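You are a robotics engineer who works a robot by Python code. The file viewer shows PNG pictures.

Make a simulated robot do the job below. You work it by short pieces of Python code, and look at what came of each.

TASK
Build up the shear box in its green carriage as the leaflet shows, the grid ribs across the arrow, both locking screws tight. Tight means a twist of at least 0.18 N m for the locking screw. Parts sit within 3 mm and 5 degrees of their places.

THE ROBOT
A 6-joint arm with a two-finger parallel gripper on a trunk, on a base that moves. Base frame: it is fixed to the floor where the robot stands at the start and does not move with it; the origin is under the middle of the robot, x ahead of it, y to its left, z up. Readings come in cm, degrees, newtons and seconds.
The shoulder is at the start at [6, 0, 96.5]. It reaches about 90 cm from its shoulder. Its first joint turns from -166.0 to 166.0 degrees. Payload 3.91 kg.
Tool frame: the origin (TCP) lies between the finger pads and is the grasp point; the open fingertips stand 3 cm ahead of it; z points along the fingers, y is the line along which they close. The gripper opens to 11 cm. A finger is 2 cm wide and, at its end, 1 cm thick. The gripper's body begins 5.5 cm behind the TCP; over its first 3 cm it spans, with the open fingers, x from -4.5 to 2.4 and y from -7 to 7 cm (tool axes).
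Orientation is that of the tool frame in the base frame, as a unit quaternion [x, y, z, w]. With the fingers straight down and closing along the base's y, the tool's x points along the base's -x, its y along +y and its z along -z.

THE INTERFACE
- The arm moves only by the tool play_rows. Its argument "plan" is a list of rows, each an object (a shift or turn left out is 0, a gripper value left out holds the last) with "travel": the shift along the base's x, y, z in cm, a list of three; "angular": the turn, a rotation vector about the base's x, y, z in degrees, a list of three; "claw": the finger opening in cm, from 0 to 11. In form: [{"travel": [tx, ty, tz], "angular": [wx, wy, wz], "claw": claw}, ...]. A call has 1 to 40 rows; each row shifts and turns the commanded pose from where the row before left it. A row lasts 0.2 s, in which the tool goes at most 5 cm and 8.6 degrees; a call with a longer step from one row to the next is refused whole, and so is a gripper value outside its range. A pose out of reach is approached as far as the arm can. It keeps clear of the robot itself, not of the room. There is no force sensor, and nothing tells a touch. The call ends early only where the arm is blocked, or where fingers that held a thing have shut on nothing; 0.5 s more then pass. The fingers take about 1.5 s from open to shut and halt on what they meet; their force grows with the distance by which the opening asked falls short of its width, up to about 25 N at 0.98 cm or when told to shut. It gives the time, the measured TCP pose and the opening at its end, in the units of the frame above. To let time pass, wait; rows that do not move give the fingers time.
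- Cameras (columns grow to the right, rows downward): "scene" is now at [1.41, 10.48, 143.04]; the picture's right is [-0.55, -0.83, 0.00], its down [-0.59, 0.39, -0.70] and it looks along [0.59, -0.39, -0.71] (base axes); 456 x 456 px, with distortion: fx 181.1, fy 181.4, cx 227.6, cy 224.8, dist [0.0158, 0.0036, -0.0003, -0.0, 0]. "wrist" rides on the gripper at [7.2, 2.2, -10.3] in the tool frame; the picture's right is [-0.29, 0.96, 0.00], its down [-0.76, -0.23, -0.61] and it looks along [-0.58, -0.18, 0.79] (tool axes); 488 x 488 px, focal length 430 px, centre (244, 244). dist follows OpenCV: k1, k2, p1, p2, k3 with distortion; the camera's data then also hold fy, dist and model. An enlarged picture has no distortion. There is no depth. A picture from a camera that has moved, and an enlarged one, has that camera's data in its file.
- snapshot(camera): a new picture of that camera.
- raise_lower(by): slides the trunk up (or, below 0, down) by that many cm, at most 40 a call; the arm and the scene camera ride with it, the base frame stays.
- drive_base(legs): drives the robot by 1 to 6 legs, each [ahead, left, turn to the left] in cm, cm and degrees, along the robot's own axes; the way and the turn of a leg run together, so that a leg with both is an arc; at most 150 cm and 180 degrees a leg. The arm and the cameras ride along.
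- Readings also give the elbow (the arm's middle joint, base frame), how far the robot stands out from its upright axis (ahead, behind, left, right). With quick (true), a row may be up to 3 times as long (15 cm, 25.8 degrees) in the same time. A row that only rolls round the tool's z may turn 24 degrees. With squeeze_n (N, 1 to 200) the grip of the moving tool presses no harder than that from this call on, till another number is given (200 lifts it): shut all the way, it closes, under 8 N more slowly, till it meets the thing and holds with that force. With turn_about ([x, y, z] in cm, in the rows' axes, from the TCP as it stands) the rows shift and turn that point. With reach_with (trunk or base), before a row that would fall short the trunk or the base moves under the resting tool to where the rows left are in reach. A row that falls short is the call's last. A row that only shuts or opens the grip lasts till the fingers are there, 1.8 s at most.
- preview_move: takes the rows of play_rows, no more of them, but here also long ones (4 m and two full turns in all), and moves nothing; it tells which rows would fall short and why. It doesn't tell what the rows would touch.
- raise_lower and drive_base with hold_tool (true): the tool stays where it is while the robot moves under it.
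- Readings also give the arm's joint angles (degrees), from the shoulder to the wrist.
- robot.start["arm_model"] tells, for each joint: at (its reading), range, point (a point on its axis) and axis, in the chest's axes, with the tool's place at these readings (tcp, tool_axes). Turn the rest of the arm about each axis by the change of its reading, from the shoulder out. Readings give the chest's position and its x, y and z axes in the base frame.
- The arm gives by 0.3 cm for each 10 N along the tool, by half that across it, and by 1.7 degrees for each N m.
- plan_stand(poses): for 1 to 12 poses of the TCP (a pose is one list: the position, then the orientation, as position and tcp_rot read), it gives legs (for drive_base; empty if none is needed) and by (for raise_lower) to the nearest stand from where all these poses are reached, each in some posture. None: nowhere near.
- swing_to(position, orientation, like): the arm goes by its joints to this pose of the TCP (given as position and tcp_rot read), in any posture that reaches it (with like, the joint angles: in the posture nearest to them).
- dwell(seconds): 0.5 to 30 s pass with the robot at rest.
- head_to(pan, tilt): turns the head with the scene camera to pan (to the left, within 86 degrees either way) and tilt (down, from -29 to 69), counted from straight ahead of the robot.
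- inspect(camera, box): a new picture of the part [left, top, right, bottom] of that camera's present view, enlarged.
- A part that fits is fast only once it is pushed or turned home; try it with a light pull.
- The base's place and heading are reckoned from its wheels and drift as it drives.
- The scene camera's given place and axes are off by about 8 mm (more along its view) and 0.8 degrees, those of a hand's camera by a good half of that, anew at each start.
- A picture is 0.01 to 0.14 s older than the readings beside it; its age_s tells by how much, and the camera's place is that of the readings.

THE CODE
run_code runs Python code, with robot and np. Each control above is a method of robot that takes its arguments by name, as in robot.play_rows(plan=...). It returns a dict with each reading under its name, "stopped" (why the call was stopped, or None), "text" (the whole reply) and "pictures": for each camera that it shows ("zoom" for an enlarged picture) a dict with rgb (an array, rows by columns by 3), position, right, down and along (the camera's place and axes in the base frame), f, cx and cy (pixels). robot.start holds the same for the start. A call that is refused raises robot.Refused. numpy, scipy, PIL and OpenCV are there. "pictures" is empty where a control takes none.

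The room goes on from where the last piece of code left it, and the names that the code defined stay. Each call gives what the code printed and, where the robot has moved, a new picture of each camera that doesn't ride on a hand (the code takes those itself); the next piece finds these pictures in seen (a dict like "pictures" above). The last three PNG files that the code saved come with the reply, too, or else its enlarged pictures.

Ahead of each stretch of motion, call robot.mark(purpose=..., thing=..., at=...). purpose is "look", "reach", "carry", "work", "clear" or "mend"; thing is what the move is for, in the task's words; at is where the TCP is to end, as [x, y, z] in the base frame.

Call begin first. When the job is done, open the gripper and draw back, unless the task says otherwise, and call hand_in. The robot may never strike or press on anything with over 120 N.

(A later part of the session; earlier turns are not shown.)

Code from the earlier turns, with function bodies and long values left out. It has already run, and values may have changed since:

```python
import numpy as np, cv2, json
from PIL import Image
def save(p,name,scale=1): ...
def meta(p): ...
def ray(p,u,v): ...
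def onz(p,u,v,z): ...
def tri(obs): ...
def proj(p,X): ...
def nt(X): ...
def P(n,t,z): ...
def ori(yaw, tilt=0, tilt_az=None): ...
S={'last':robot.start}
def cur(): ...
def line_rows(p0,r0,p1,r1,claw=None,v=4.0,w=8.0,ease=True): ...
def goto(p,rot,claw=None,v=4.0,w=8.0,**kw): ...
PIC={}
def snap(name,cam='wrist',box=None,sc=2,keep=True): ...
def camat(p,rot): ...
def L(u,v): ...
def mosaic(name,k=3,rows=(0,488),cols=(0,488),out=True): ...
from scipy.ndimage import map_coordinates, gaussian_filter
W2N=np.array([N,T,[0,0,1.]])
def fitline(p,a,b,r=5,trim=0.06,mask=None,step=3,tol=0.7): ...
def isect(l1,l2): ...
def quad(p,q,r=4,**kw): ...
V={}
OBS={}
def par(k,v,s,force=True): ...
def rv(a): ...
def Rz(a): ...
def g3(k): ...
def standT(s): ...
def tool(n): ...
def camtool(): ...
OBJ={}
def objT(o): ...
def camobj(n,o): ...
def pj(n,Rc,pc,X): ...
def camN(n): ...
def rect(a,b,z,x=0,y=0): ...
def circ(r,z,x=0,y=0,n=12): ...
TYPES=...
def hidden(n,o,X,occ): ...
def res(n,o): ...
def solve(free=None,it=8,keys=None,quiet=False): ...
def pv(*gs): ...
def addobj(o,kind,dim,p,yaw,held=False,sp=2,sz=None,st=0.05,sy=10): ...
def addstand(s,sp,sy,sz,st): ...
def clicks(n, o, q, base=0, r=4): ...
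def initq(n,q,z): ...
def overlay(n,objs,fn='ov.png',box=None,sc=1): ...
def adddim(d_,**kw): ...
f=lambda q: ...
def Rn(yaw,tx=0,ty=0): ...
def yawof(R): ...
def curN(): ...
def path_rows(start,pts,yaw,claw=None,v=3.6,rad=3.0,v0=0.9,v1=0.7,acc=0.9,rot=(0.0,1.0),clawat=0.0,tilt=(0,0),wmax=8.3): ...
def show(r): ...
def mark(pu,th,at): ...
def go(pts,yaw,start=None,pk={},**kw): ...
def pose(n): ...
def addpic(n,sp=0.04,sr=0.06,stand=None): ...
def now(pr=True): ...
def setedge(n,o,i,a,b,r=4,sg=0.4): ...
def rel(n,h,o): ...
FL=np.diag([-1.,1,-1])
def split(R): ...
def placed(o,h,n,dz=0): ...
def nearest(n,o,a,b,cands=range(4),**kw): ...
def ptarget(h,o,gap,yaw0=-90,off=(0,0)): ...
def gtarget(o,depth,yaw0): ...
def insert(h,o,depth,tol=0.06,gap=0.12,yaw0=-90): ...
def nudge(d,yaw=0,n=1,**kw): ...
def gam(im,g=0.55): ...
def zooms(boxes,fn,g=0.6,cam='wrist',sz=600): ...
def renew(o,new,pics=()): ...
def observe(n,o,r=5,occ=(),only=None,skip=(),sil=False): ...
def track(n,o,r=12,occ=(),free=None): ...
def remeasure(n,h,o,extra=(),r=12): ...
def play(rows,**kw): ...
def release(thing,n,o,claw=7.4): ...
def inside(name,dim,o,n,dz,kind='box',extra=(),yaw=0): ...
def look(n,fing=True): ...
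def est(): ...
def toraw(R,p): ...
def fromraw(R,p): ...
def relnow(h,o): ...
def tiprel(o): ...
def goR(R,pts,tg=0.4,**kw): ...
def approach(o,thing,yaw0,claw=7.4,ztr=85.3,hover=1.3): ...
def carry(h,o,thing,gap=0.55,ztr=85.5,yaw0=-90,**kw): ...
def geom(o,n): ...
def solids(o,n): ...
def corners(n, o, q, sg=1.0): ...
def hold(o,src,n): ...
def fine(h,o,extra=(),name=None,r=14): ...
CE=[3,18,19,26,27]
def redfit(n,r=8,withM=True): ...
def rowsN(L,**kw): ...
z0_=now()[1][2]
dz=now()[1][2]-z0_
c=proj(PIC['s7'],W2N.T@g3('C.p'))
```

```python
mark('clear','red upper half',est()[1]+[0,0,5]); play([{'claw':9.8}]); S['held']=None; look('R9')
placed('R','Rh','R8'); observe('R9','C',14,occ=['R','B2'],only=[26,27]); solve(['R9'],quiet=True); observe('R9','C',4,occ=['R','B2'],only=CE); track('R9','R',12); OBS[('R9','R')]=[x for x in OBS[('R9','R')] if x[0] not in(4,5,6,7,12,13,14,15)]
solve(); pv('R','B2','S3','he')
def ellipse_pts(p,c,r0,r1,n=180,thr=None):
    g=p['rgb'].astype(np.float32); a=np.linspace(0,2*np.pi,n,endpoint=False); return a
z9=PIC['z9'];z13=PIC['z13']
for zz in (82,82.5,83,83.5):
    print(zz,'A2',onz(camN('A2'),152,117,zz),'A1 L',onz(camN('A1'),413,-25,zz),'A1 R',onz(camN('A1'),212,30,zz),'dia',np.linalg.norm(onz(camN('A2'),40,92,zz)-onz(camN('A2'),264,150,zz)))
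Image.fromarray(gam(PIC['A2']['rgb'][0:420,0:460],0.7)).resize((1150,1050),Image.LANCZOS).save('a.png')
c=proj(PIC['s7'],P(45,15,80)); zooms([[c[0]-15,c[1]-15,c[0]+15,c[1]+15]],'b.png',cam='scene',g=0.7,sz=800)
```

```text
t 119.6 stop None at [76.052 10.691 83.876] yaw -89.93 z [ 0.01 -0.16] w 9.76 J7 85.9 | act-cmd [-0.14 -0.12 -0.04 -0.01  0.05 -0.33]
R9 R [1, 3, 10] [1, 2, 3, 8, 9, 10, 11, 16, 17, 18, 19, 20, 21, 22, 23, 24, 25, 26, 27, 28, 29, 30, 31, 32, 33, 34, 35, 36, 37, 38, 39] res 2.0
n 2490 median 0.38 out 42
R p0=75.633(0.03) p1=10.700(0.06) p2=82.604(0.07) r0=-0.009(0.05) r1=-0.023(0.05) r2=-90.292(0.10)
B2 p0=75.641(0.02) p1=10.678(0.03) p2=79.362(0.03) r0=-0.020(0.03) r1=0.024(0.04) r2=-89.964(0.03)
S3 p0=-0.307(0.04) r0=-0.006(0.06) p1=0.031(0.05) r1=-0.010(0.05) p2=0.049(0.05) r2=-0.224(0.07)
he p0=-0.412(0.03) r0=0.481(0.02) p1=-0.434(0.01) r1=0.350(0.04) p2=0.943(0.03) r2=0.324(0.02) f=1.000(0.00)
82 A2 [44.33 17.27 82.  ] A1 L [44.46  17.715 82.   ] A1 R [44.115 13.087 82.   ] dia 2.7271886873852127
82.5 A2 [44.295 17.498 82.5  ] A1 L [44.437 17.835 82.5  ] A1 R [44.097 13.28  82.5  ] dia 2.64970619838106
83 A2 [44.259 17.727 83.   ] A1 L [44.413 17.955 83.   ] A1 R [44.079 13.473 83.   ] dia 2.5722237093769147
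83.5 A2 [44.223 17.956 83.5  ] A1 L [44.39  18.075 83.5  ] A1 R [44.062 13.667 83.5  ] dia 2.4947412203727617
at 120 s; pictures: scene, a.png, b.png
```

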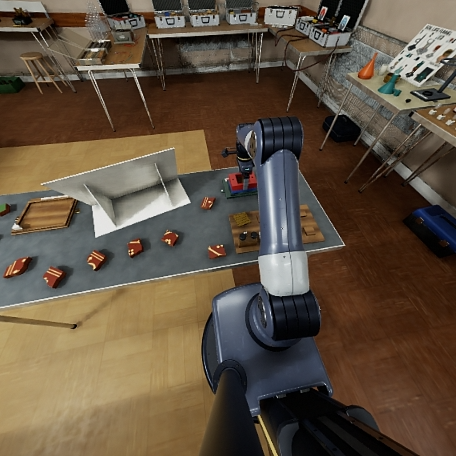

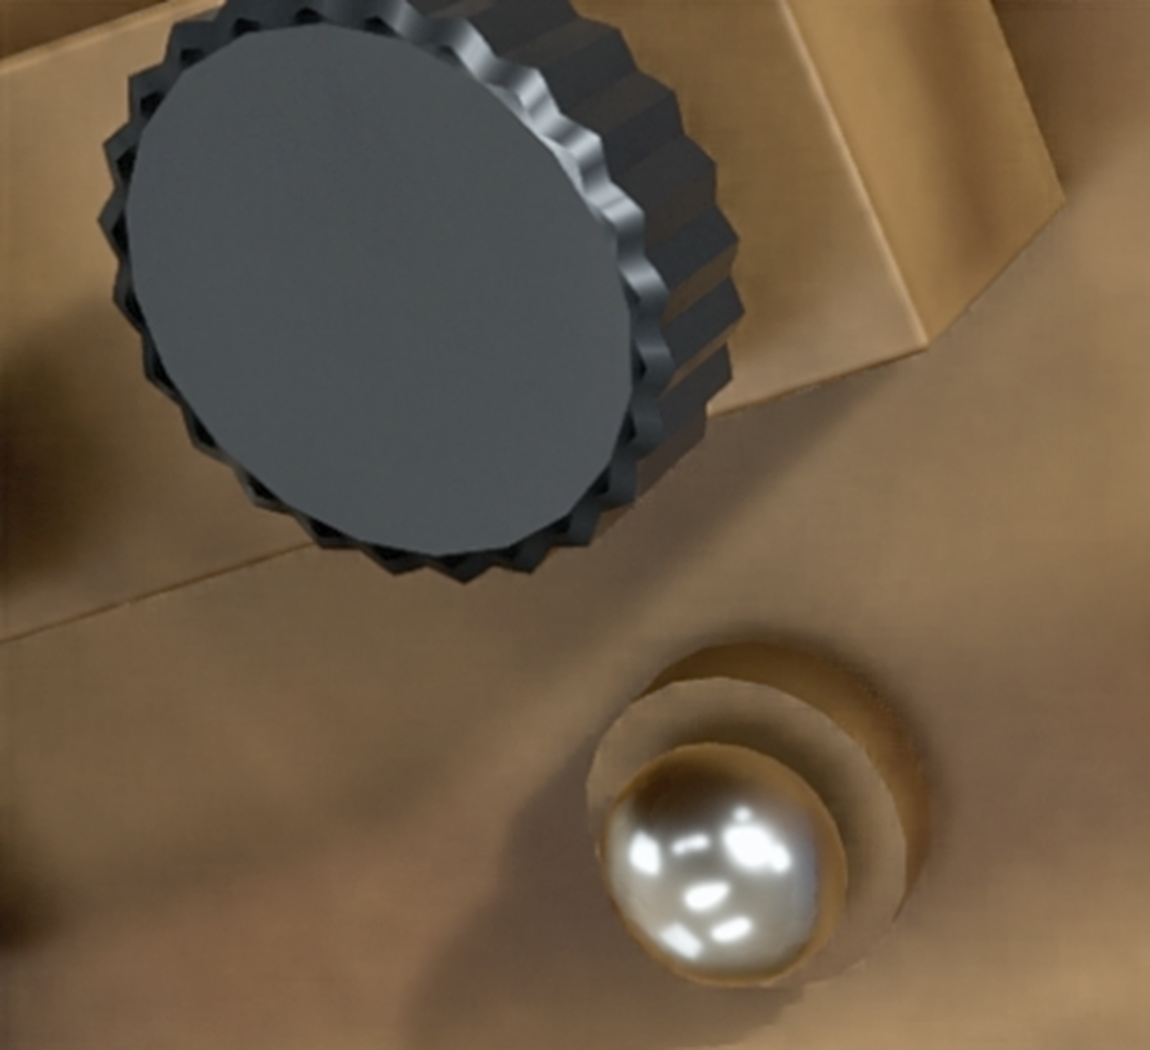

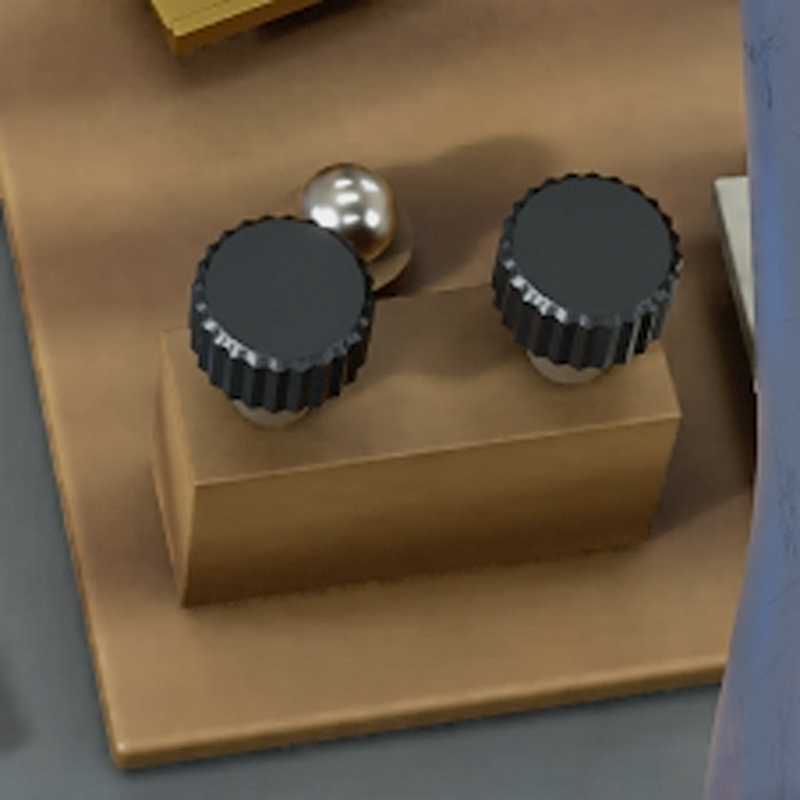

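```python
geom1=geom; solids1=solids
def geom(o,n):
    d=OBJ[o]
    if d['kind']!='knob': return geom1(o,n)
    return np.array(circ(V[d['dim']+'.r'],0))
def solids(o,n):
    return [] if OBJ[o]['kind']=='knob' and not OBJ[o].get('solid') else (OBJ[o]['solid'] if OBJ[o]['kind']=='knob' else solids1(o,n))
TYPES['knob']=['fl']*12
adddim('Nd',r=(1.13,0.1)); addobj('NL','knob','Nd',onz(camN('A2'),152,116,83.4),0,sy=1e-3); addobj('NR','knob','Nd',onz(camN('A1'),212,31,83.4),0,sy=1e-3)
print(observe('A2','NL',3)); solve(['NL','Nd']); print(observe('A2','NL',2),observe('A1','NR',3),observe('A1','NL',3)); solve(['NL','NR','Nd']); pv('NL','NR','Nd')
overlay('A1',['NL','NR'],'a.png',(130,0,500,130),3)
k=g3('NL.p'); assert 82.5<k[2]<84.5
R,p=toraw(Rz(65)@FL,k+[0,0,5.5]); st=est(); mark('reach','left locking screw',p-[0,0,3.8])
go([np.r_[st[1][:2],90.5],np.r_[p[:2],91],p],65,start=st,claw=4.6,clawat=6,rot=(3.2,0.5),tilt=split(st[0])[1]*0.6)
look('N1'); overlay('N1',['NL','NR','F'])
```

```text
[0, 1, 2, 3, 4, 5, 7, 8, 9, 10, 11]
n 22 median 1.02 out 2
[0, 1, 2, 4, 5, 7, 8, 9, 10, 11] [0, 1, 2, 3, 8, 9, 10, 11] [0, 1, 10, 11]
n 44 median 0.99 out 3
NL p0=44.253(0.00) p1=17.991(0.02) p2=83.603(0.05) r0=-0.000(0.05) r1=0.002(0.05) r2=0.000(0.00)
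NR p0=44.100(0.02) p1=13.700(0.11) p2=83.784(0.27) r0=0.001(0.05) r1=-0.001(0.05) r2=0.000(0.00)
Nd r=1.121(0.00)
to [44.531 17.859 89.059] 65 22 rows
t 124.8 stop None at [44.613 17.782 89.157] yaw 65.37 z [-0.19 -0.03] w 4.63 J7 -59.5 | act-cmd [-0.15 -0.18  0.11  0.07  0.05  0.07]
at 125 s; pictures: scene, a.png, ov.png
```

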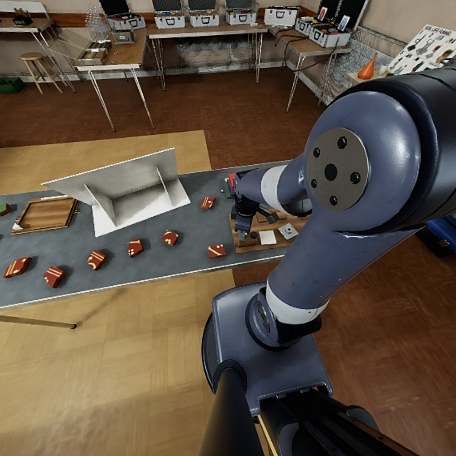

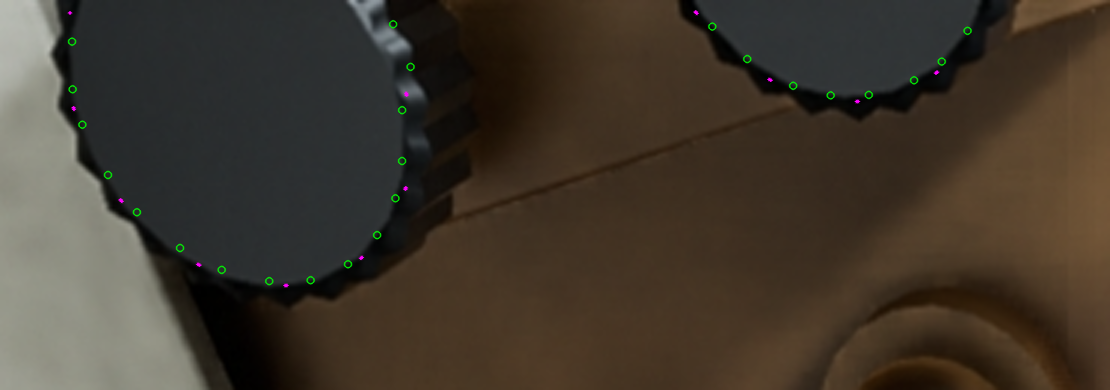

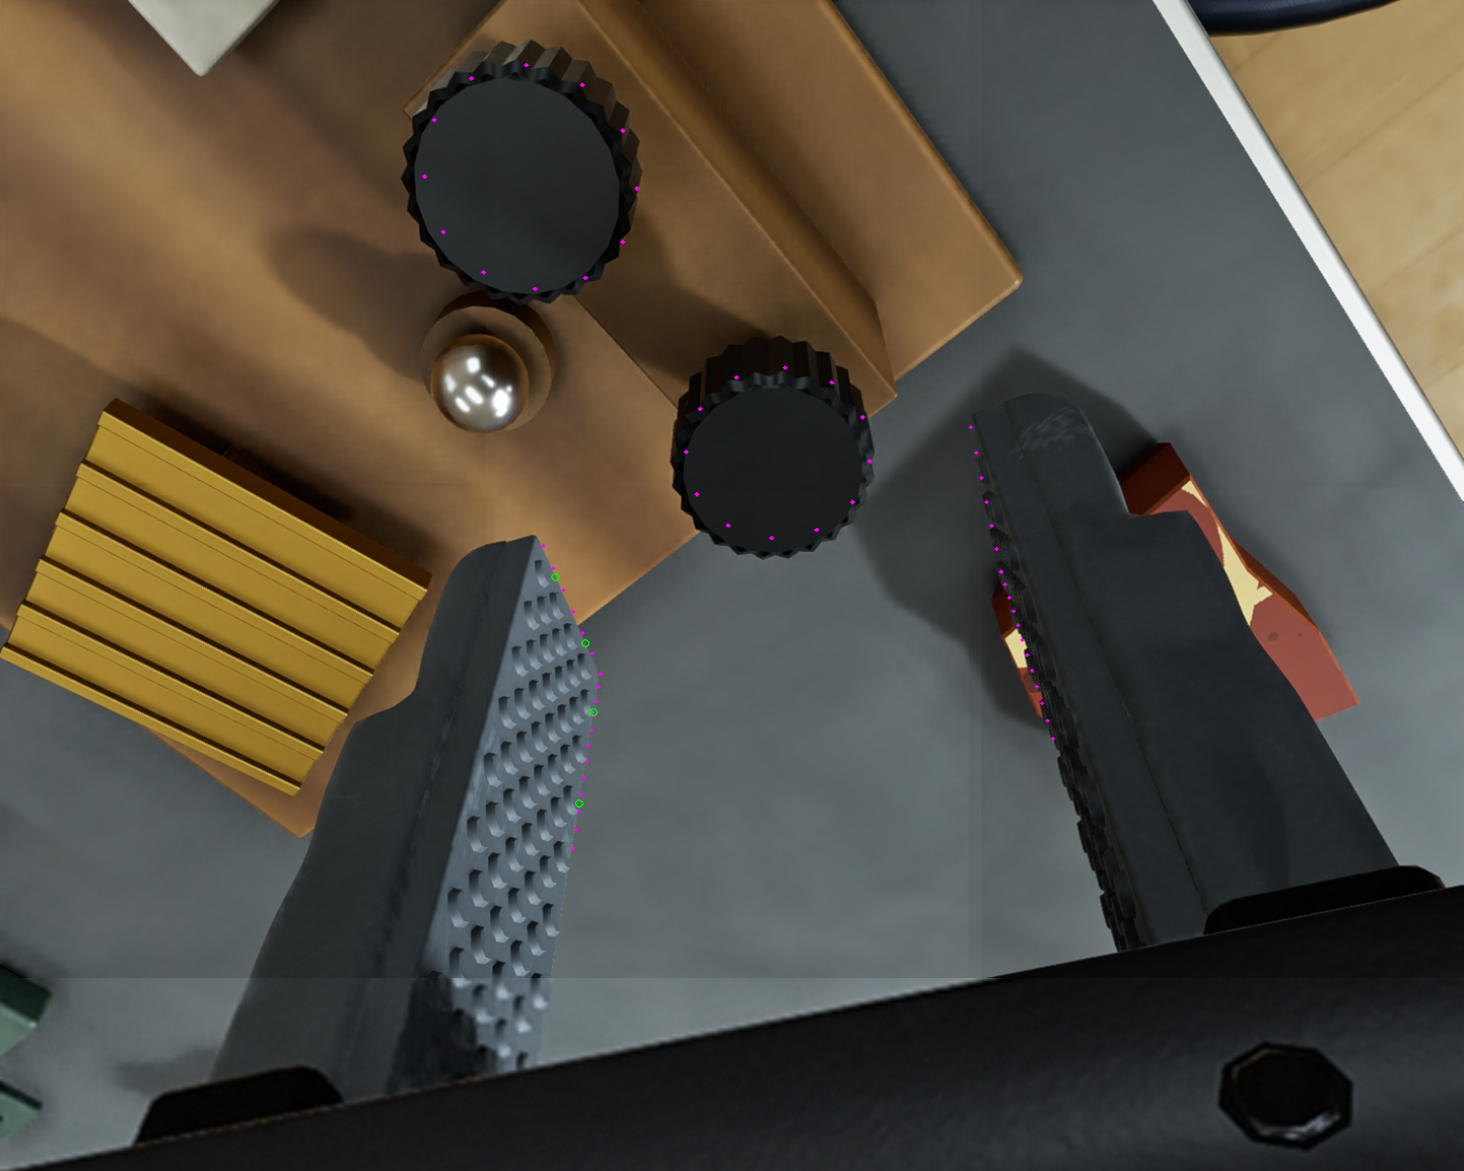

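```python
NA=48
def geom(o,n):
    d=OBJ[o]
    if d['kind']!='knob': return geom1(o,n)
    return np.array(circ(V[d['dim']+'.r']/0.99,0,n=NA))
def obsknob(n,o,r=4,shift=(0,0)):
    p=PIC[n]; E=geom(o,n);Rc,pc=camobj(n,o);U=pj(n,Rc,pc,E)+shift;M=pj(n,Rc,pc,E.mean(1))+shift;c=M.mean(0);out=[]
    g=gaussian_filter(np.sqrt(p['rgb'].astype(np.float32).mean(2)+6),0.8); h=hidden(n,o,E.mean(1),{'F'}); s=np.arange(-r-3,r+3.01,0.25)
    for i in range(NA):
        if h[i] or M[i].min()<r+5: continue
        d=U[i,1]-U[i,0];d/=np.linalg.norm(d);nn=np.array([d[1],-d[0]]);nn*=np.sign(nn@(M[i]-c))
        v=np.mean([map_coordinates(g,(M[i]+np.outer(s,nn)+e*d-0.5).T[::-1],order=1) for e in(-1.5,0,1.5)],0)
        dev=np.abs(v-v[:8].mean()); j=np.argmax(dev>0.45)
        if j<8 or j>len(s)-6 or v[j]>v[:8].mean(): continue
        gr=-np.gradient(v); j=j-4+gr[j-4:j+5].argmax(); q=M[i]+s[j]*nn; out.append((i,np.array([q,q]),1.0))
    OBS[(n,o)]=out; return len(out)
def cen(n,o): return pj(n,*camobj(n,o),np.zeros(3))
print(obsknob('A2','NL'),obsknob('A1','NL'),obsknob('A1','NR'),obsknob('N1','NL',7,np.array([772,466])-cen('N1','NL')),obsknob('N1','NR',8,np.array([517,187])-cen('N1','NR')))
observe('N1','G0',10,only=[0,2,8,9,18,19],sil=True); solve(['NL','NR','Nd','N1']); 
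for it in range(2):
    print(obsknob('A2','NL'),obsknob('A1','NL'),obsknob('A1','NR'),obsknob('N1','NL'),obsknob('N1','NR'),observe('N1','G0',4,skip=[4,5,6,7])); solve()
pv('NL','NR','Nd','N1','S3','he','G0'); print(np.abs(res('N1','NL')).mean()); overlay('N1',['NL','NR','G0','F'],box=(0,0,1000,850)); tiprel('NL')
```

```text
41 14 28 29 48
n 330 median 0.3 out 2
41 14 29 33 47 [0, 1, 3, 3, 3, 3, 3, 9, 10, 11, 12, 13, 15, 17, 18, 19, 20, 21, 22, 23, 24, 25, 26, 27]
n 2870 median 0.36 out 50
41 14 29 33 48 [0, 1, 2, 3, 3, 3, 3, 3, 9, 10, 11, 12, 13, 15, 17, 19, 20, 21, 22, 23, 24, 25, 26, 27]
n 2872 median 0.37 out 45
NL p0=44.278(0.03) p1=18.049(0.03) p2=83.828(0.06) r0=0.001(0.05) r1=-0.002(0.05) r2=0.000(0.00)
NR p0=44.156(0.03) p1=13.685(0.04) p2=83.846(0.06) r0=-0.002(0.05) r1=-0.006(0.05) r2=0.000(0.00)
Nd r=1.106(0.00)
N1 p0=-0.085(0.04) r0=-0.094(0.07) p1=0.013(0.06) r1=-0.236(0.06) p2=0.018(0.05) r2=-0.016(0.06) w=4.656(0.01)
S3 p0=-0.330(0.04) r0=-0.063(0.05) p1=0.040(0.04) r1=-0.116(0.05) p2=0.033(0.04) r2=-0.240(0.05)
he p0=-0.447(0.03) r0=0.501(0.02) p1=-0.431(0.01) r1=0.418(0.04) p2=0.946(0.03) r2=0.333(0.02) f=0.997(0.00)
G0 p0=55.647(0.04) p1=15.372(0.03) p2=78.191(0.06) r0=-0.019(0.05) r1=-0.011(0.05) r2=13.052(0.08)
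0.41012466728771946
  tip-top [-0.061 -0.105  2.321] dyaw -24.88 z [ 0.16 -0.18]
at 125 s; pictures: ov.png
```

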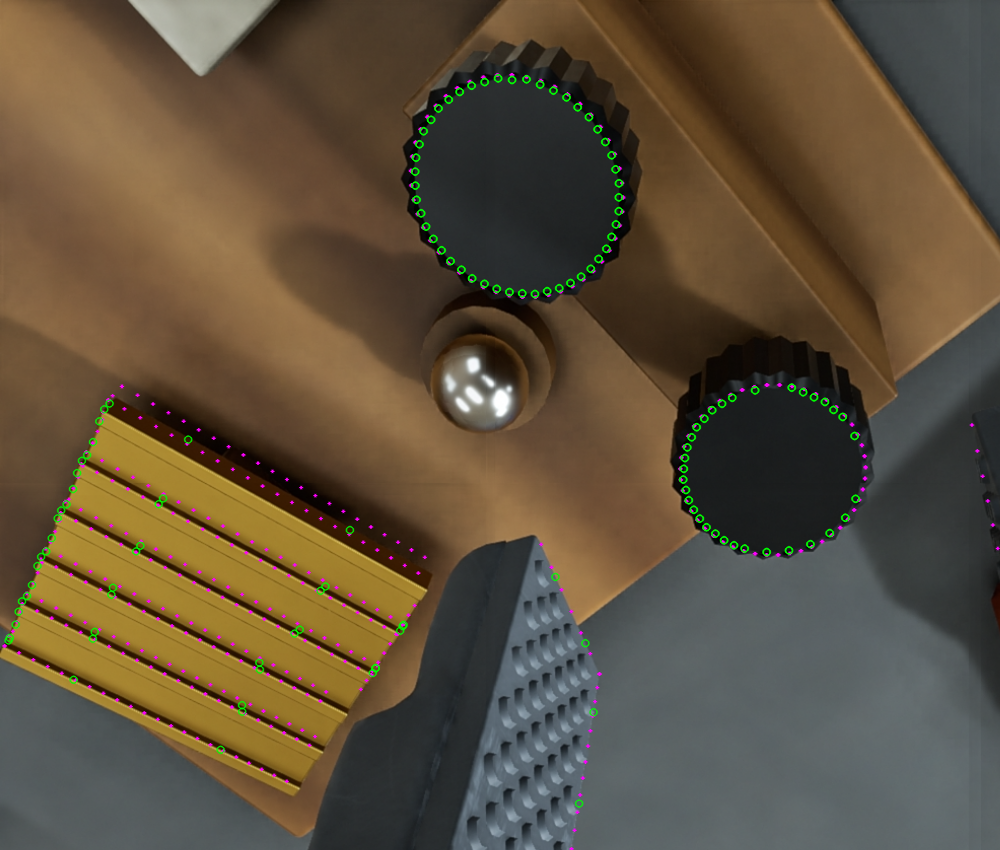

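```python
corners('N1','G0',[(102,411),(428,590),(296,796),(-3,657)]); solve(it=12); print(res('N1','G0').round(1)); observe('N1','G0',2.5,skip=[4,5,6,7]); solve(); print(np.median(np.abs(res('N1','G0'))))
pv('NL','NR','Nd','N1','S3','he','G0'); tiprel('NL')
R,p=toraw(Rz(65)@FL,g3('NL.p')+[0,0,3-1.25]); goR(R,[p],v=1.0)
look('N2'); obsknob('N2','NL',9); solve(['N2'],quiet=True); print(obsknob('N2','NL'),obsknob('N2','NR',6)); solve(['N2'],quiet=True); print(obsknob('N2','NL'),obsknob('N2','NR')); solve(); pv('N2'); tiprel('NL'); overlay('N2',['NL','NR','F'],box=(200,0,1200,850))
```

```text
n 2832 median 0.36 out 43
[ 0.8  0.3 -0.4 -0.7  1.3 -0.6 -1.2 -0.6]
n 2872 median 0.36 out 43
0.2474193168274983
NL p0=44.261(0.03) p1=18.002(0.03) p2=83.635(0.06) r0=-0.005(0.05) r1=0.001(0.05) r2=-0.000(0.00)
NR p0=44.146(0.03) p1=13.604(0.04) p2=83.623(0.06) r0=0.001(0.05) r1=-0.002(0.05) r2=-0.000(0.00)
Nd r=1.115(0.00)
N1 p0=-0.112(0.04) r0=-0.001(0.07) p1=-0.027(0.06) r1=0.082(0.06) p2=-0.098(0.05) r2=0.014(0.06) w=4.659(0.01)
S3 p0=-0.331(0.04) r0=-0.009(0.05) p1=0.009(0.04) r1=-0.003(0.05) p2=0.019(0.04) r2=-0.196(0.05)
he p0=-0.404(0.03) r0=0.473(0.02) p1=-0.434(0.01) r1=0.346(0.04) p2=0.930(0.03) r2=0.321(0.02) f=1.000(0.00)
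G0 p0=55.648(0.04) p1=15.368(0.03) p2=78.205(0.06) r0=-0.016(0.05) r1=-0.014(0.05) r2=13.103(0.08)
  tip-top [-0.079 -0.151  2.44 ] dyaw -24.81 z [-0.27 -0.04]
to [44.565 17.905 85.368] 65.2 4 rows
t 126.6 stop None at [44.727 17.879 85.423] yaw 65.32 z [-0.21 -0.05] w 4.63 J7 -59.4 | act-cmd [-0.1  -0.24  0.06  0.03  0.17  0.2 ]
27 46
27 47
n 3026 median 0.36 out 45
N2 p0=-0.045(0.04) r0=0.001(0.07) p1=-0.045(0.05) r1=0.005(0.08) p2=-0.037(0.04) r2=0.016(0.06) w=4.653(0.01)
  tip-top [ 0.096 -0.099 -1.259] dyaw -24.85 z [-0.21 -0.06]
at 127 s; pictures: scene, ov.png
```

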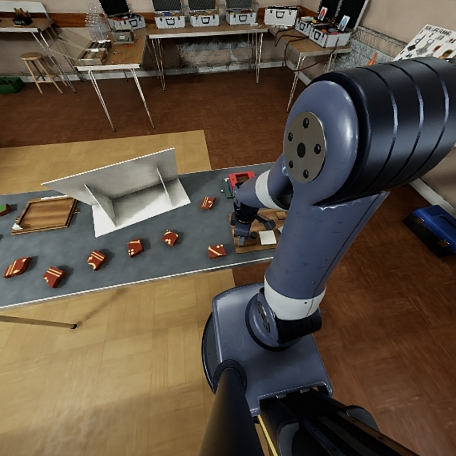

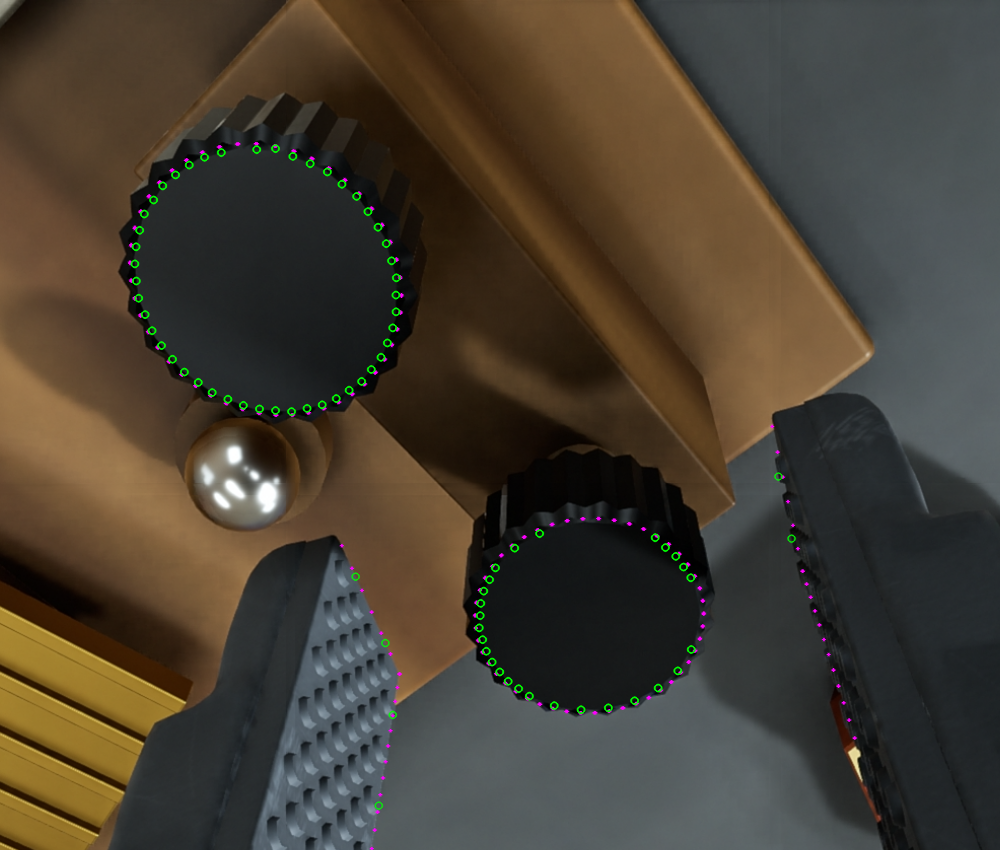

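```python
r=play([{'travel':[float(x) for x in W2N.T@np.array([-0.075,0.09,0])]},{'claw':1.5}]); S['held']='Nh'; look('N3')
hold('Nh','NL','N3'); par('Nh.r2',0,1e-3); obsknob('N3','Nh',8); solve(['Nh'],quiet=True); print(obsknob('N3','Nh')); solve(['Nh']); pv('Nh')
assert 2.3<r['width']<2.8
rowsN([[0,0,z] for z in (0.4,0.8,1.1,1.3,1.3,1.2,0.7)])
look('N4'); print(obsknob('N4','Nh',5),np.abs(res('N4','Nh')).mean()); overlay('N4',['Nh','NR','F'],box=(300,0,1200,850))
c=proj(PIC['s7'],W2N.T@(est()[1]-[0,0,6])); zooms([[c[0]-18,c[1]-18,c[0]+18,c[1]+18]],'b.png',cam='scene',g=0.7,sz=800)
```

```text
t 127.5 stop None at [44.783 18.063 85.453] yaw 65.33 z [-0.24 -0.12] w 2.3 J7 -59.0 | act-cmd [ 0.03 -0.14  0.09 -0.04  0.21  0.21]
22
n 44 median 0.4 out 0
Nh p0=-0.103(0.02) p1=0.002(0.01) p2=-1.805(0.03) r0=-0.785(0.40) r1=-1.307(0.54) r2=-0.000(0.00)
Traceback (most recent call last):
  File "code70", line 4, in <module>
    assert 2.3<r['width']<2.8
           ^^^^^^^^^^^^^^^^^^
AssertionError
at 128 s; pictures: scene, 683_zoom.png, 684_zoom.png, 685_zoom.png
```

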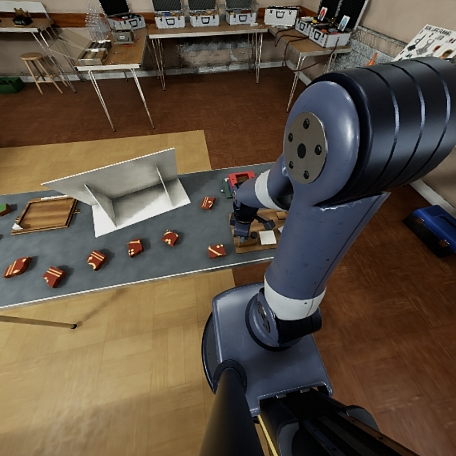

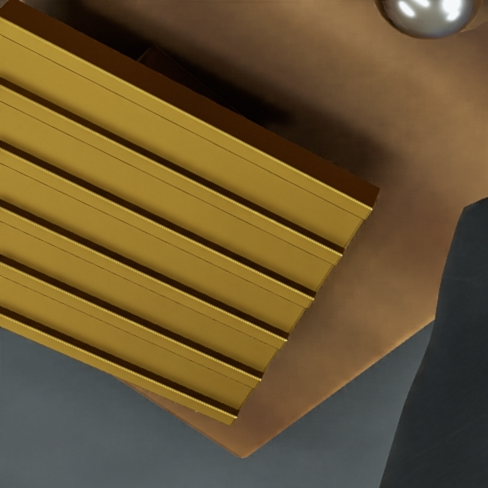

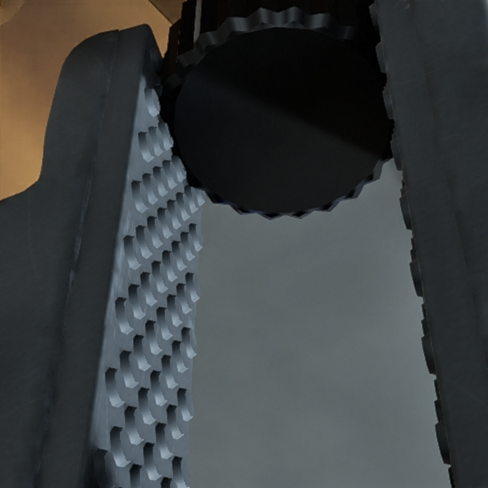

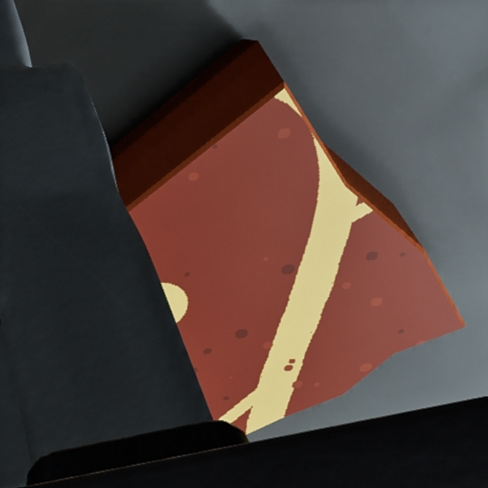

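```python
mark('carry','left locking screw',[75.95,15.4,89])
rowsN([[0,0,z] for z in (0.4,0.8,1.1,1.3,1.3,1.2,0.7)])
look('N4'); print(obsknob('N4','Nh',5),np.abs(res('N4','Nh')).mean()); overlay('N4',['Nh','NR','F'],box=(300,0,1200,850))
c=proj(PIC['s7'],W2N.T@(est()[1]-[0,0,6])); zooms([[c[0]-18,c[1]-18,c[0]+18,c[1]+18]],'b.png',cam='scene',g=0.7,sz=800)
zooms([[220,85,302,167]],'a.png',g=0.7,sz=820)
```

```text
t 129.4 stop None at [44.643 17.978 92.129] yaw 65.28 z [-0.13 -0.06] w 2.3 J7 -59.0 | act-cmd [-0.11 -0.23 -0.03  0.02  0.09  0.17]
17 0.4558823529411866
at 129 s; pictures: scene, ov.png, b.png, a.png
```

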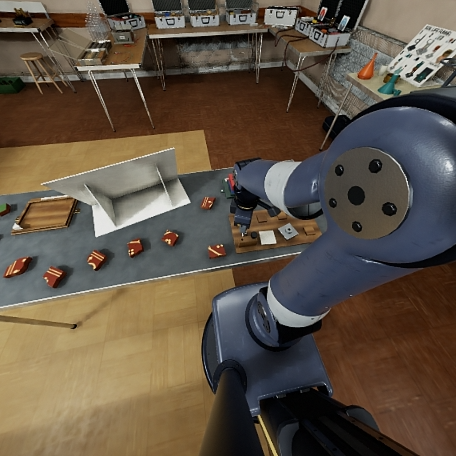

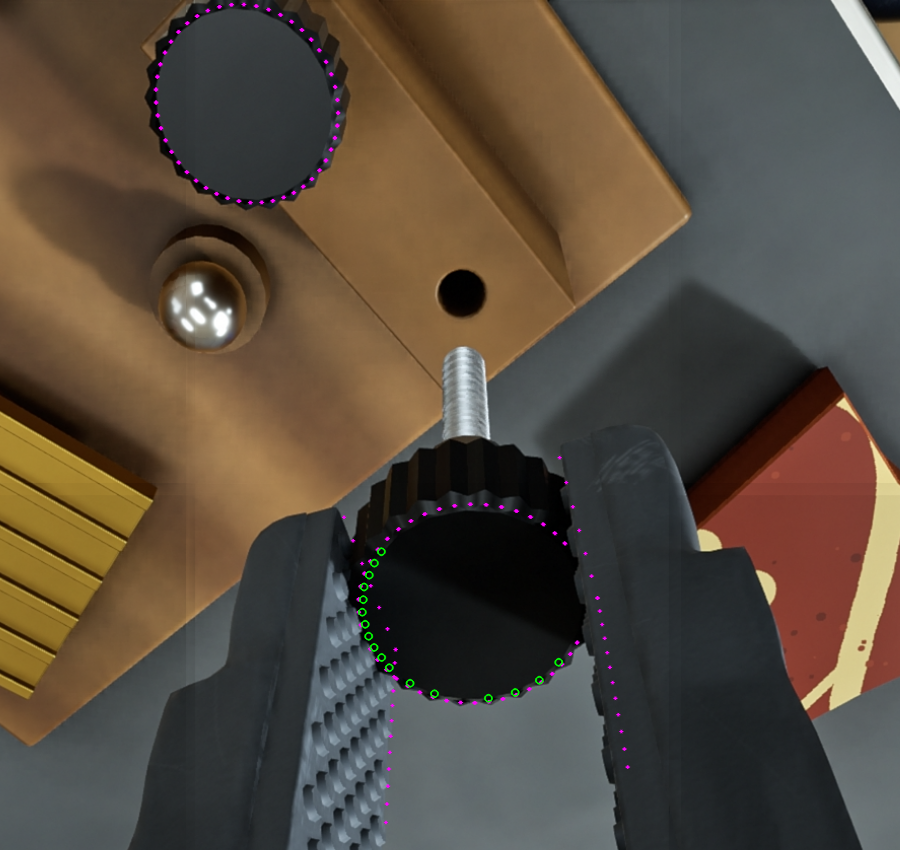

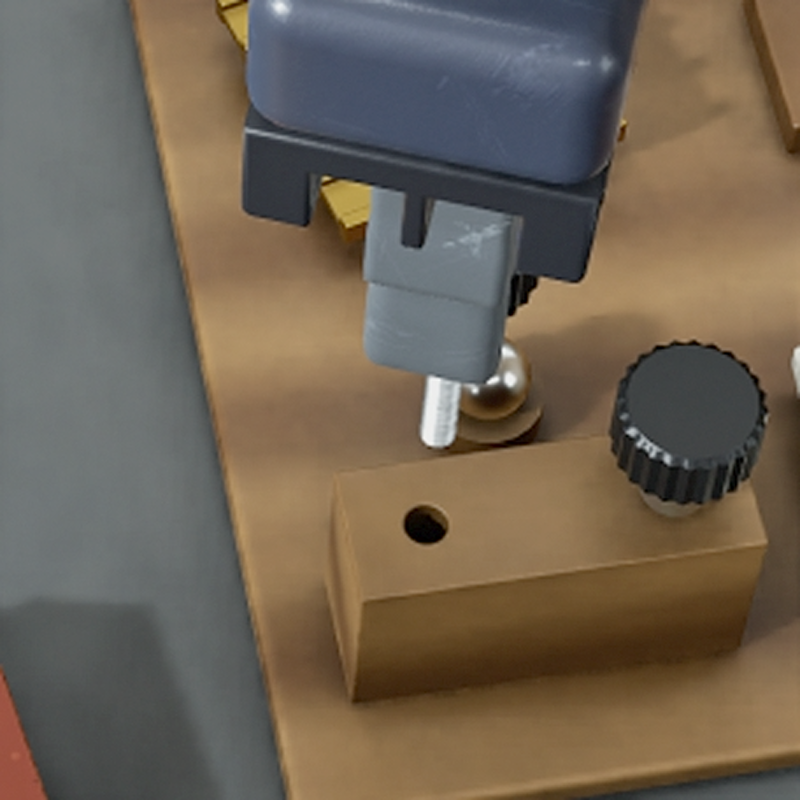

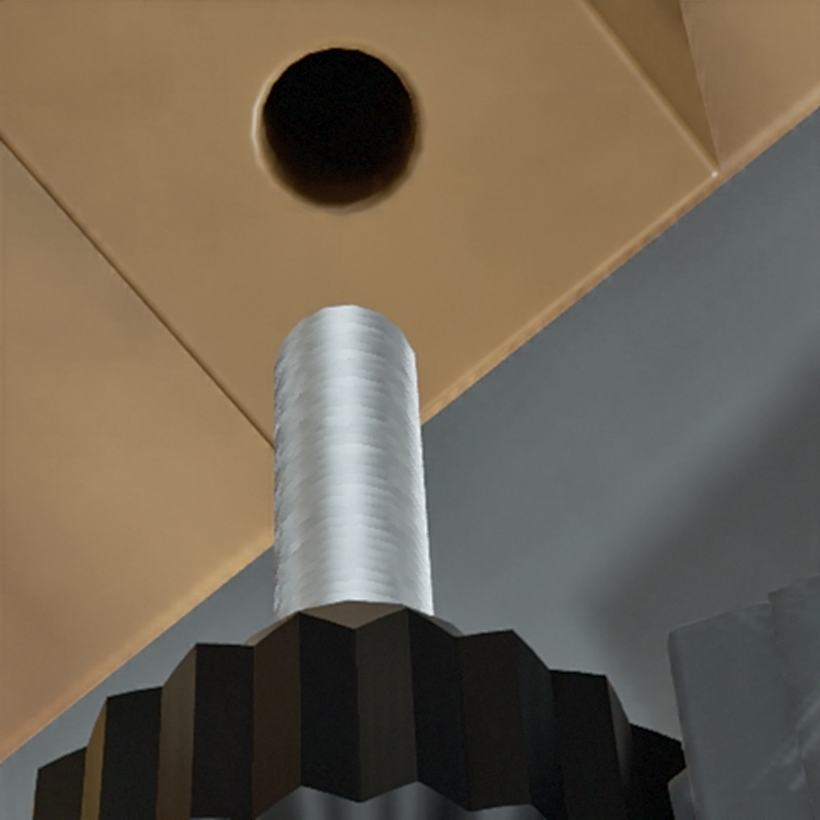

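```python
obsknob('N4','NR',7); solve(['N4'],quiet=True); obsknob('N4','NR'); observe('N4','G0',3,skip=[4,5,6,7]); solve(); pv('N4','Nh')
X,e=tri([(camN('A2'),370.5,139),(camN('N4'),3*(220+71.9),3*(85+17.6)),(camN('N1'),897,397),(camN('N2'),935,502)]); print('block corner',X,e)
hole=onz(camN('N4'),3*(220+33.9),3*(85+12.6),X[2]); print('hole',hole,'knob-hole',g3('NL.p')-hole)
def camT(k=1):
    Rc,pc=camtool(); return dict(position=pc,right=Rc[:,0],down=Rc[:,1],along=Rc[:,2],f=430*k*V['he.f'],cx=244*k,cy=244*k)
ct=camT(); o,d=ray(ct,254.55,122.4)
for L_ in (7.8,8.0,8.2,8.4,8.6,8.8,9.0):
    q=o+d*(L_-o[2])/d[2]; print(q,'dia %.3f'%(14.3*((q-o)@ct['along'])/430))
print('knob top in tool',objT('Nh')[1])
zs=PIC['zs']=snap('zs','scene',box=[c[0]-18,c[1]-18,c[0]+18,c[1]+18],keep=False); k=456/800
# scene view: correct its offset by the block's hole
Rs_,ts=standT('S3'); cs_=dict(position=Rs_@W2N@zs['position']+ts,right=Rs_@W2N@zs['right'],down=Rs_@W2N@zs['down'],along=Rs_@W2N@zs['along'],f=zs['f'],cx=zs['cx'],cy=zs['cy'])
off=np.array([426,524.5])*k-proj(cs_,hole); print('off',off/k,np.array([690,402])-proj(cs_,g3('NR.p'))/k)
Rt,pt=tool('N4')
for L_ in (7.8,8.2,8.6,9.0):
    q=o+d*(L_-o[2])/d[2]; print(L_,(proj(cs_,pt+Rt@q)+off)/k,'seen (437.5,432)')
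```

```text
n 3248 median 0.35 out 45
N4 p0=-0.028(0.04) r0=0.012(0.06) p1=0.016(0.04) r1=0.080(0.05) p2=0.025(0.04) r2=0.053(0.05) w=2.300(0.25)
Nh p0=-0.098(0.03) p1=0.002(0.01) p2=-1.808(0.04) r0=-0.624(0.34) r1=-1.328(0.45) r2=0.000(0.00)
block corner [43.71  19.496 80.419] [1.88, 0.63, 0.62, 0.63]
hole [44.303 18.051 80.419] knob-hole [-0.037 -0.042  3.232]
[0.277 0.025 7.8  ] dia 0.589
[0.201 0.005 8.   ] dia 0.596
[ 0.125 -0.015  8.2  ] dia 0.603
[ 0.049 -0.035  8.4  ] dia 0.610
[-0.027 -0.055  8.6  ] dia 0.617
[-0.103 -0.076  8.8  ] dia 0.624
[-0.179 -0.096  9.   ] dia 0.631
knob top in tool [0.098 0.002 1.808]
off [ 42.029 -49.166] [ 36.567 -45.699]
7.8 [455.397 417.05 ] seen (437.5,432)
8.2 [445.501 425.202] seen (437.5,432)
8.6 [435.714 433.264] seen (437.5,432)
9.0 [426.034 441.237] seen (437.5,432)
at 129 s; pictures: 699_zoom.png
```

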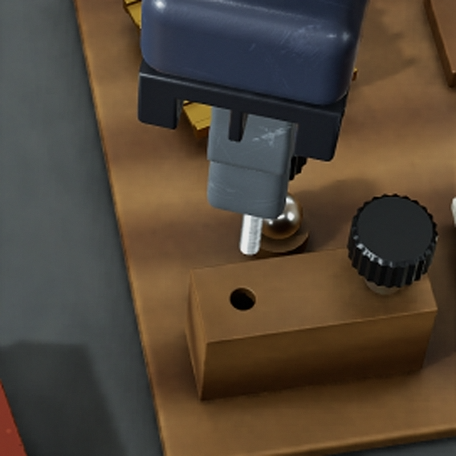

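```python
X,e=tri([(camN('N4'),3*(220+71.9),3*(85+17.6)),(camN('N1'),897,397),(camN('N2'),935,502)]); print('block corner',X,e)
hole=onz(camN('N4'),3*(220+33.9),3*(85+12.6),X[2]); print('knob-hole',g3('NL.p')-hole)
TIP=np.array([0.075,-0.028,8.33])
def holepos(o,s): R,p=objT(o); return p+R@[-s*V['Rd.d'],0,0]
def tipto(o,s):
    R,p=fromraw(*est()); e=p+R@TIP-holepos(o,s); print('  tip-hole',e,'yaw %.1f'%yawof(R),'z',np.degrees(R[:2,2]).round(2)); return e
def locate(n,o,occ=(),r=14):
    addpic(n,0.1,0.1); a=observe(n,o,r,occ=occ,only=range(12),sil=True); solve([n],quiet=True); b=observe(n,o,4,occ=occ,skip=[4,5,6,7,12,13,14,15]); solve([n],quiet=True)
    print(' ',n,a,len(b),'med',np.median(np.abs(res(n,o))).round(2),g3(n+'.p'),g3(n+'.r'))
OBJ['Nh']['solid']=[((-1.3,-1.3,-1.6),(1.3,1.3,0)),((-0.6,-0.6,-3),(0.6,0.6,0)),((-0.3,-0.3,-6.55),(0.3,0.3,0))]
Rw=Rz(100)@FL; R,p=toraw(Rw,holepos('R',1)+[0,0,0.7]-Rw@TIP); print(holepos('R',1))
goR(R,[p+[0,0,1.6],p],rot=(0,1),v=3.4)
look('N5'); locate('N5','R',['Nh']); tipto('R',1); overlay('N5',['R','Nh','F'],sc=0.8)
c=proj(PIC['s7'],W2N.T@(est()[1]-[0,0,8])); zooms([[c[0]-14,c[1]-16,c[0]+18,c[1]+16]],'b.png',cam='scene',g=0.8,sz=700)
zooms([[220,85,302,167]],'a.png',g=0.7,sz=820)
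```

```text
block corner [43.065 19.477 80.477] [0.01, 0.02, 0.01]
knob-hole [-0.025 -0.027  3.174]
[75.657 15.397 82.596]
to [75.939 15.481 91.614] 100.18 12 rows
t 132.9 stop None at [75.786 15.416 91.653] yaw 100.01 z [-0.15  0.07] w 2.3 J7 -99.5 | act-cmd [-0.29 -0.28  0.03  0.03  0.19  0.05]
  N5 [1, 2, 2, 3] 14 med 0.32 [0.164 0.008 0.01 ] [ 0.021  0.024 -0.029]
  tip-hole [-0.016 -0.045  0.749] yaw 99.8 z [-0.18  0.09]
at 133 s; pictures: scene, ov.png, b.png, a.png
```

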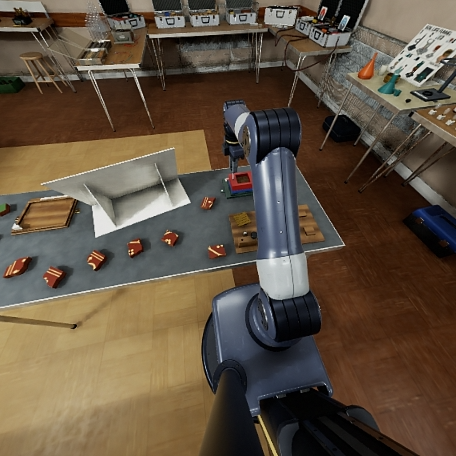

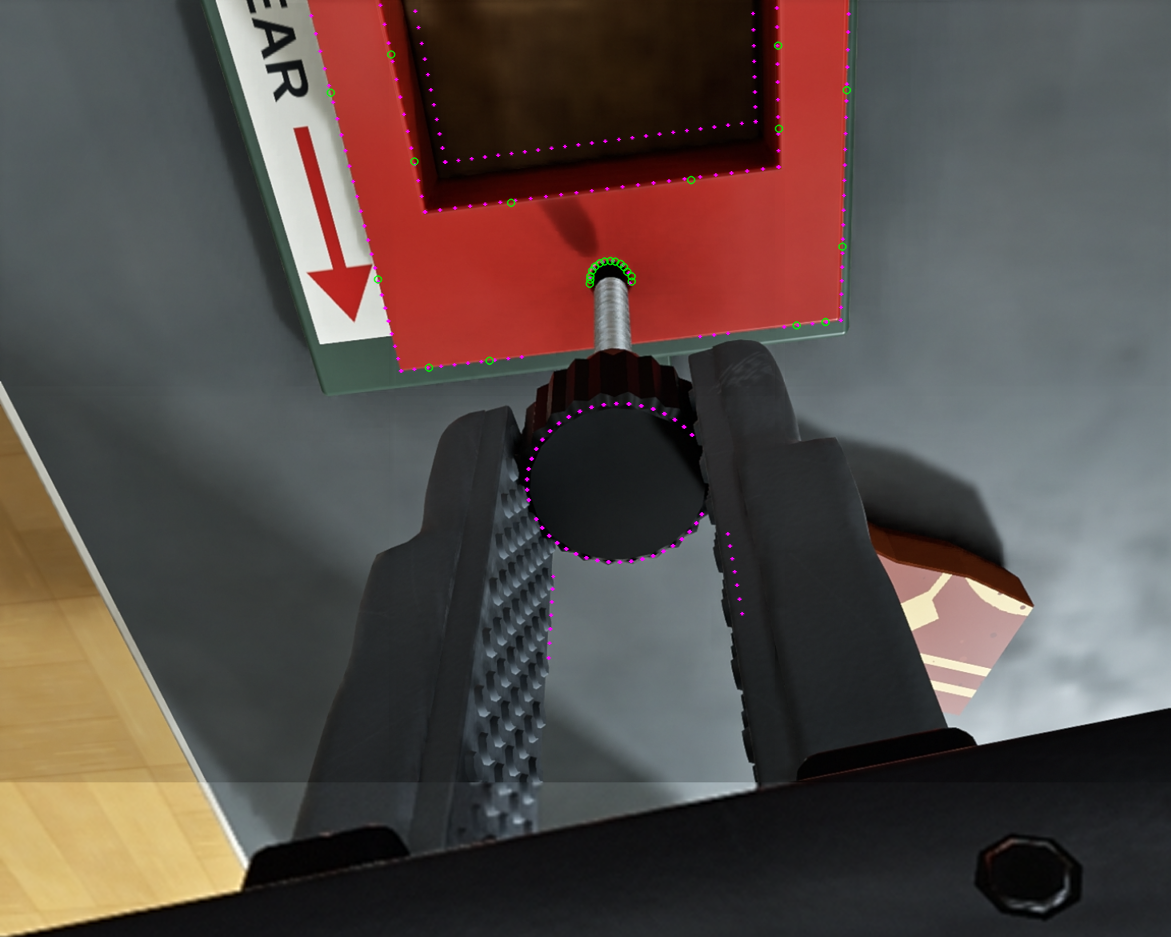

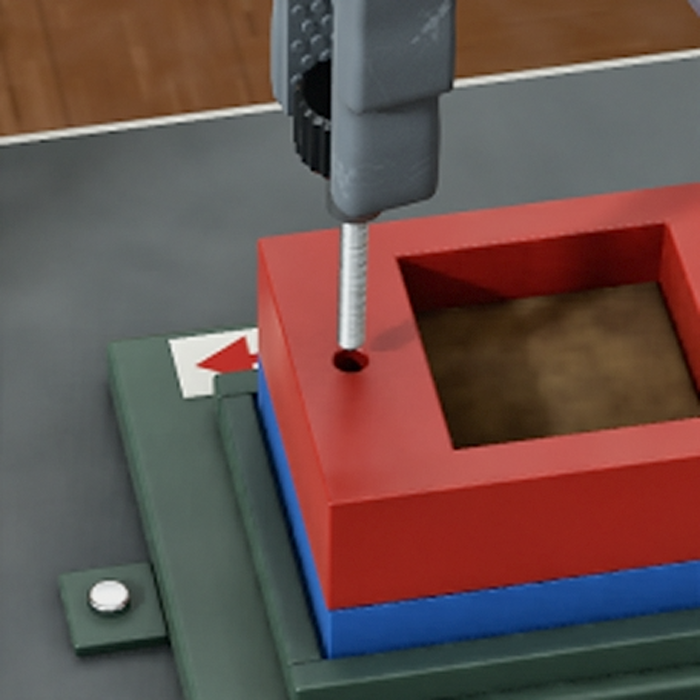

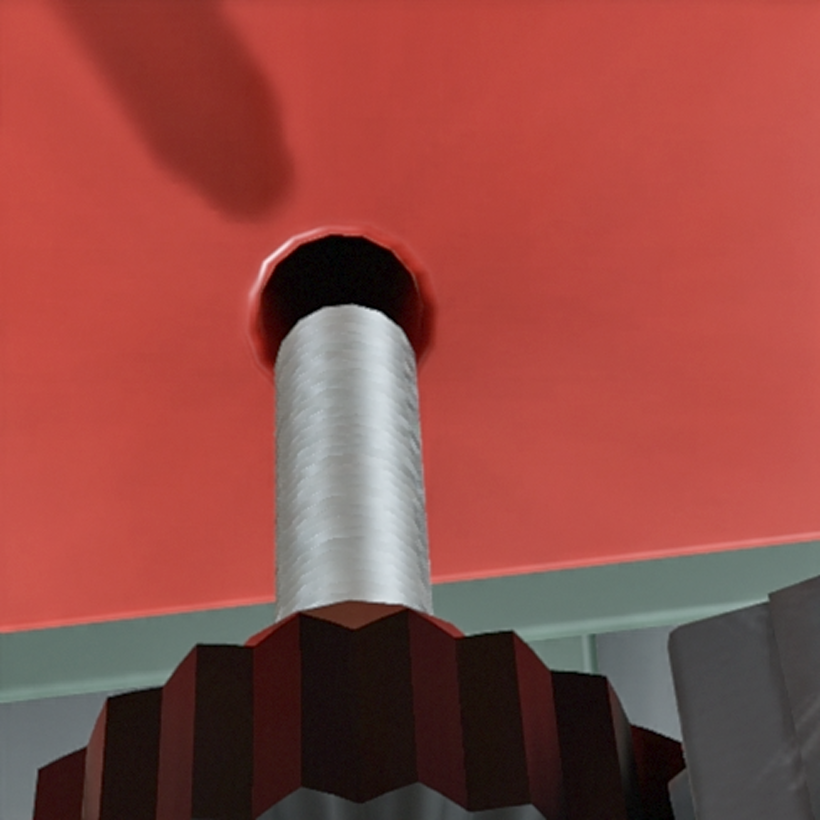

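```python
rowsN([[0.015,0.025,-0.4],[0,0,-0.25],[0,0,-0.25],[0,0,-0.35]])
look('N6'); locate('N6','R',['Nh']); e=tipto('R',1); zooms([[220,85,302,167]],'a.png',g=0.7,sz=600)
if e[2]<-0.35:
    d=-3.15-e[2]; rowsN([[-e[0]*0.5,-e[1]*0.5,d*0.2]]+[[0,0,d*k] for k in (0.28,0.26,0.17,0.09)])
    look('N7'); locate('N7','R',['Nh']); e=tipto('R',1); zooms([[200,110,320,245]],'c.png',g=0.6,sz=700)
c=proj(PIC['s7'],W2N.T@(holepos('R',1)+[0,0,1])); SB=[c[0]-14,c[1]-16,c[0]+18,c[1]+16]; zooms([SB],'b.png',cam='scene',g=0.8,sz=700)
```

```text
t 134.1 stop None at [75.907 15.556 90.349] yaw 100.08 z [-0.16  0.12] w 2.3 J7 -99.5 | act-cmd [-0.18 -0.16 -0.02  0.07  0.2   0.13]
  N6 [1, 2, 2, 3] 12 med 0.66 [ 0.028 -0.175  0.044] [-0.045 -0.168  0.246]
  tip-hole [-0.004 -0.091 -0.521] yaw 100.2 z [-0.    0.07]
t 135.3 stop None at [76.034 15.494 87.887] yaw 99.92 z [-0.06  0.09] w 2.3 J7 -99.4 | act-cmd [-0.06 -0.27  0.15  0.05  0.1  -0.04]
  N7 [1, 3] 6 med 0.47 [-0.094 -0.051  0.041] [-0.028  0.054  0.06 ]
  tip-hole [-0.018 -0.03  -2.985] yaw 99.8 z [-0.12  0.06]
at 135 s; pictures: scene, a.png, c.png, b.png
```

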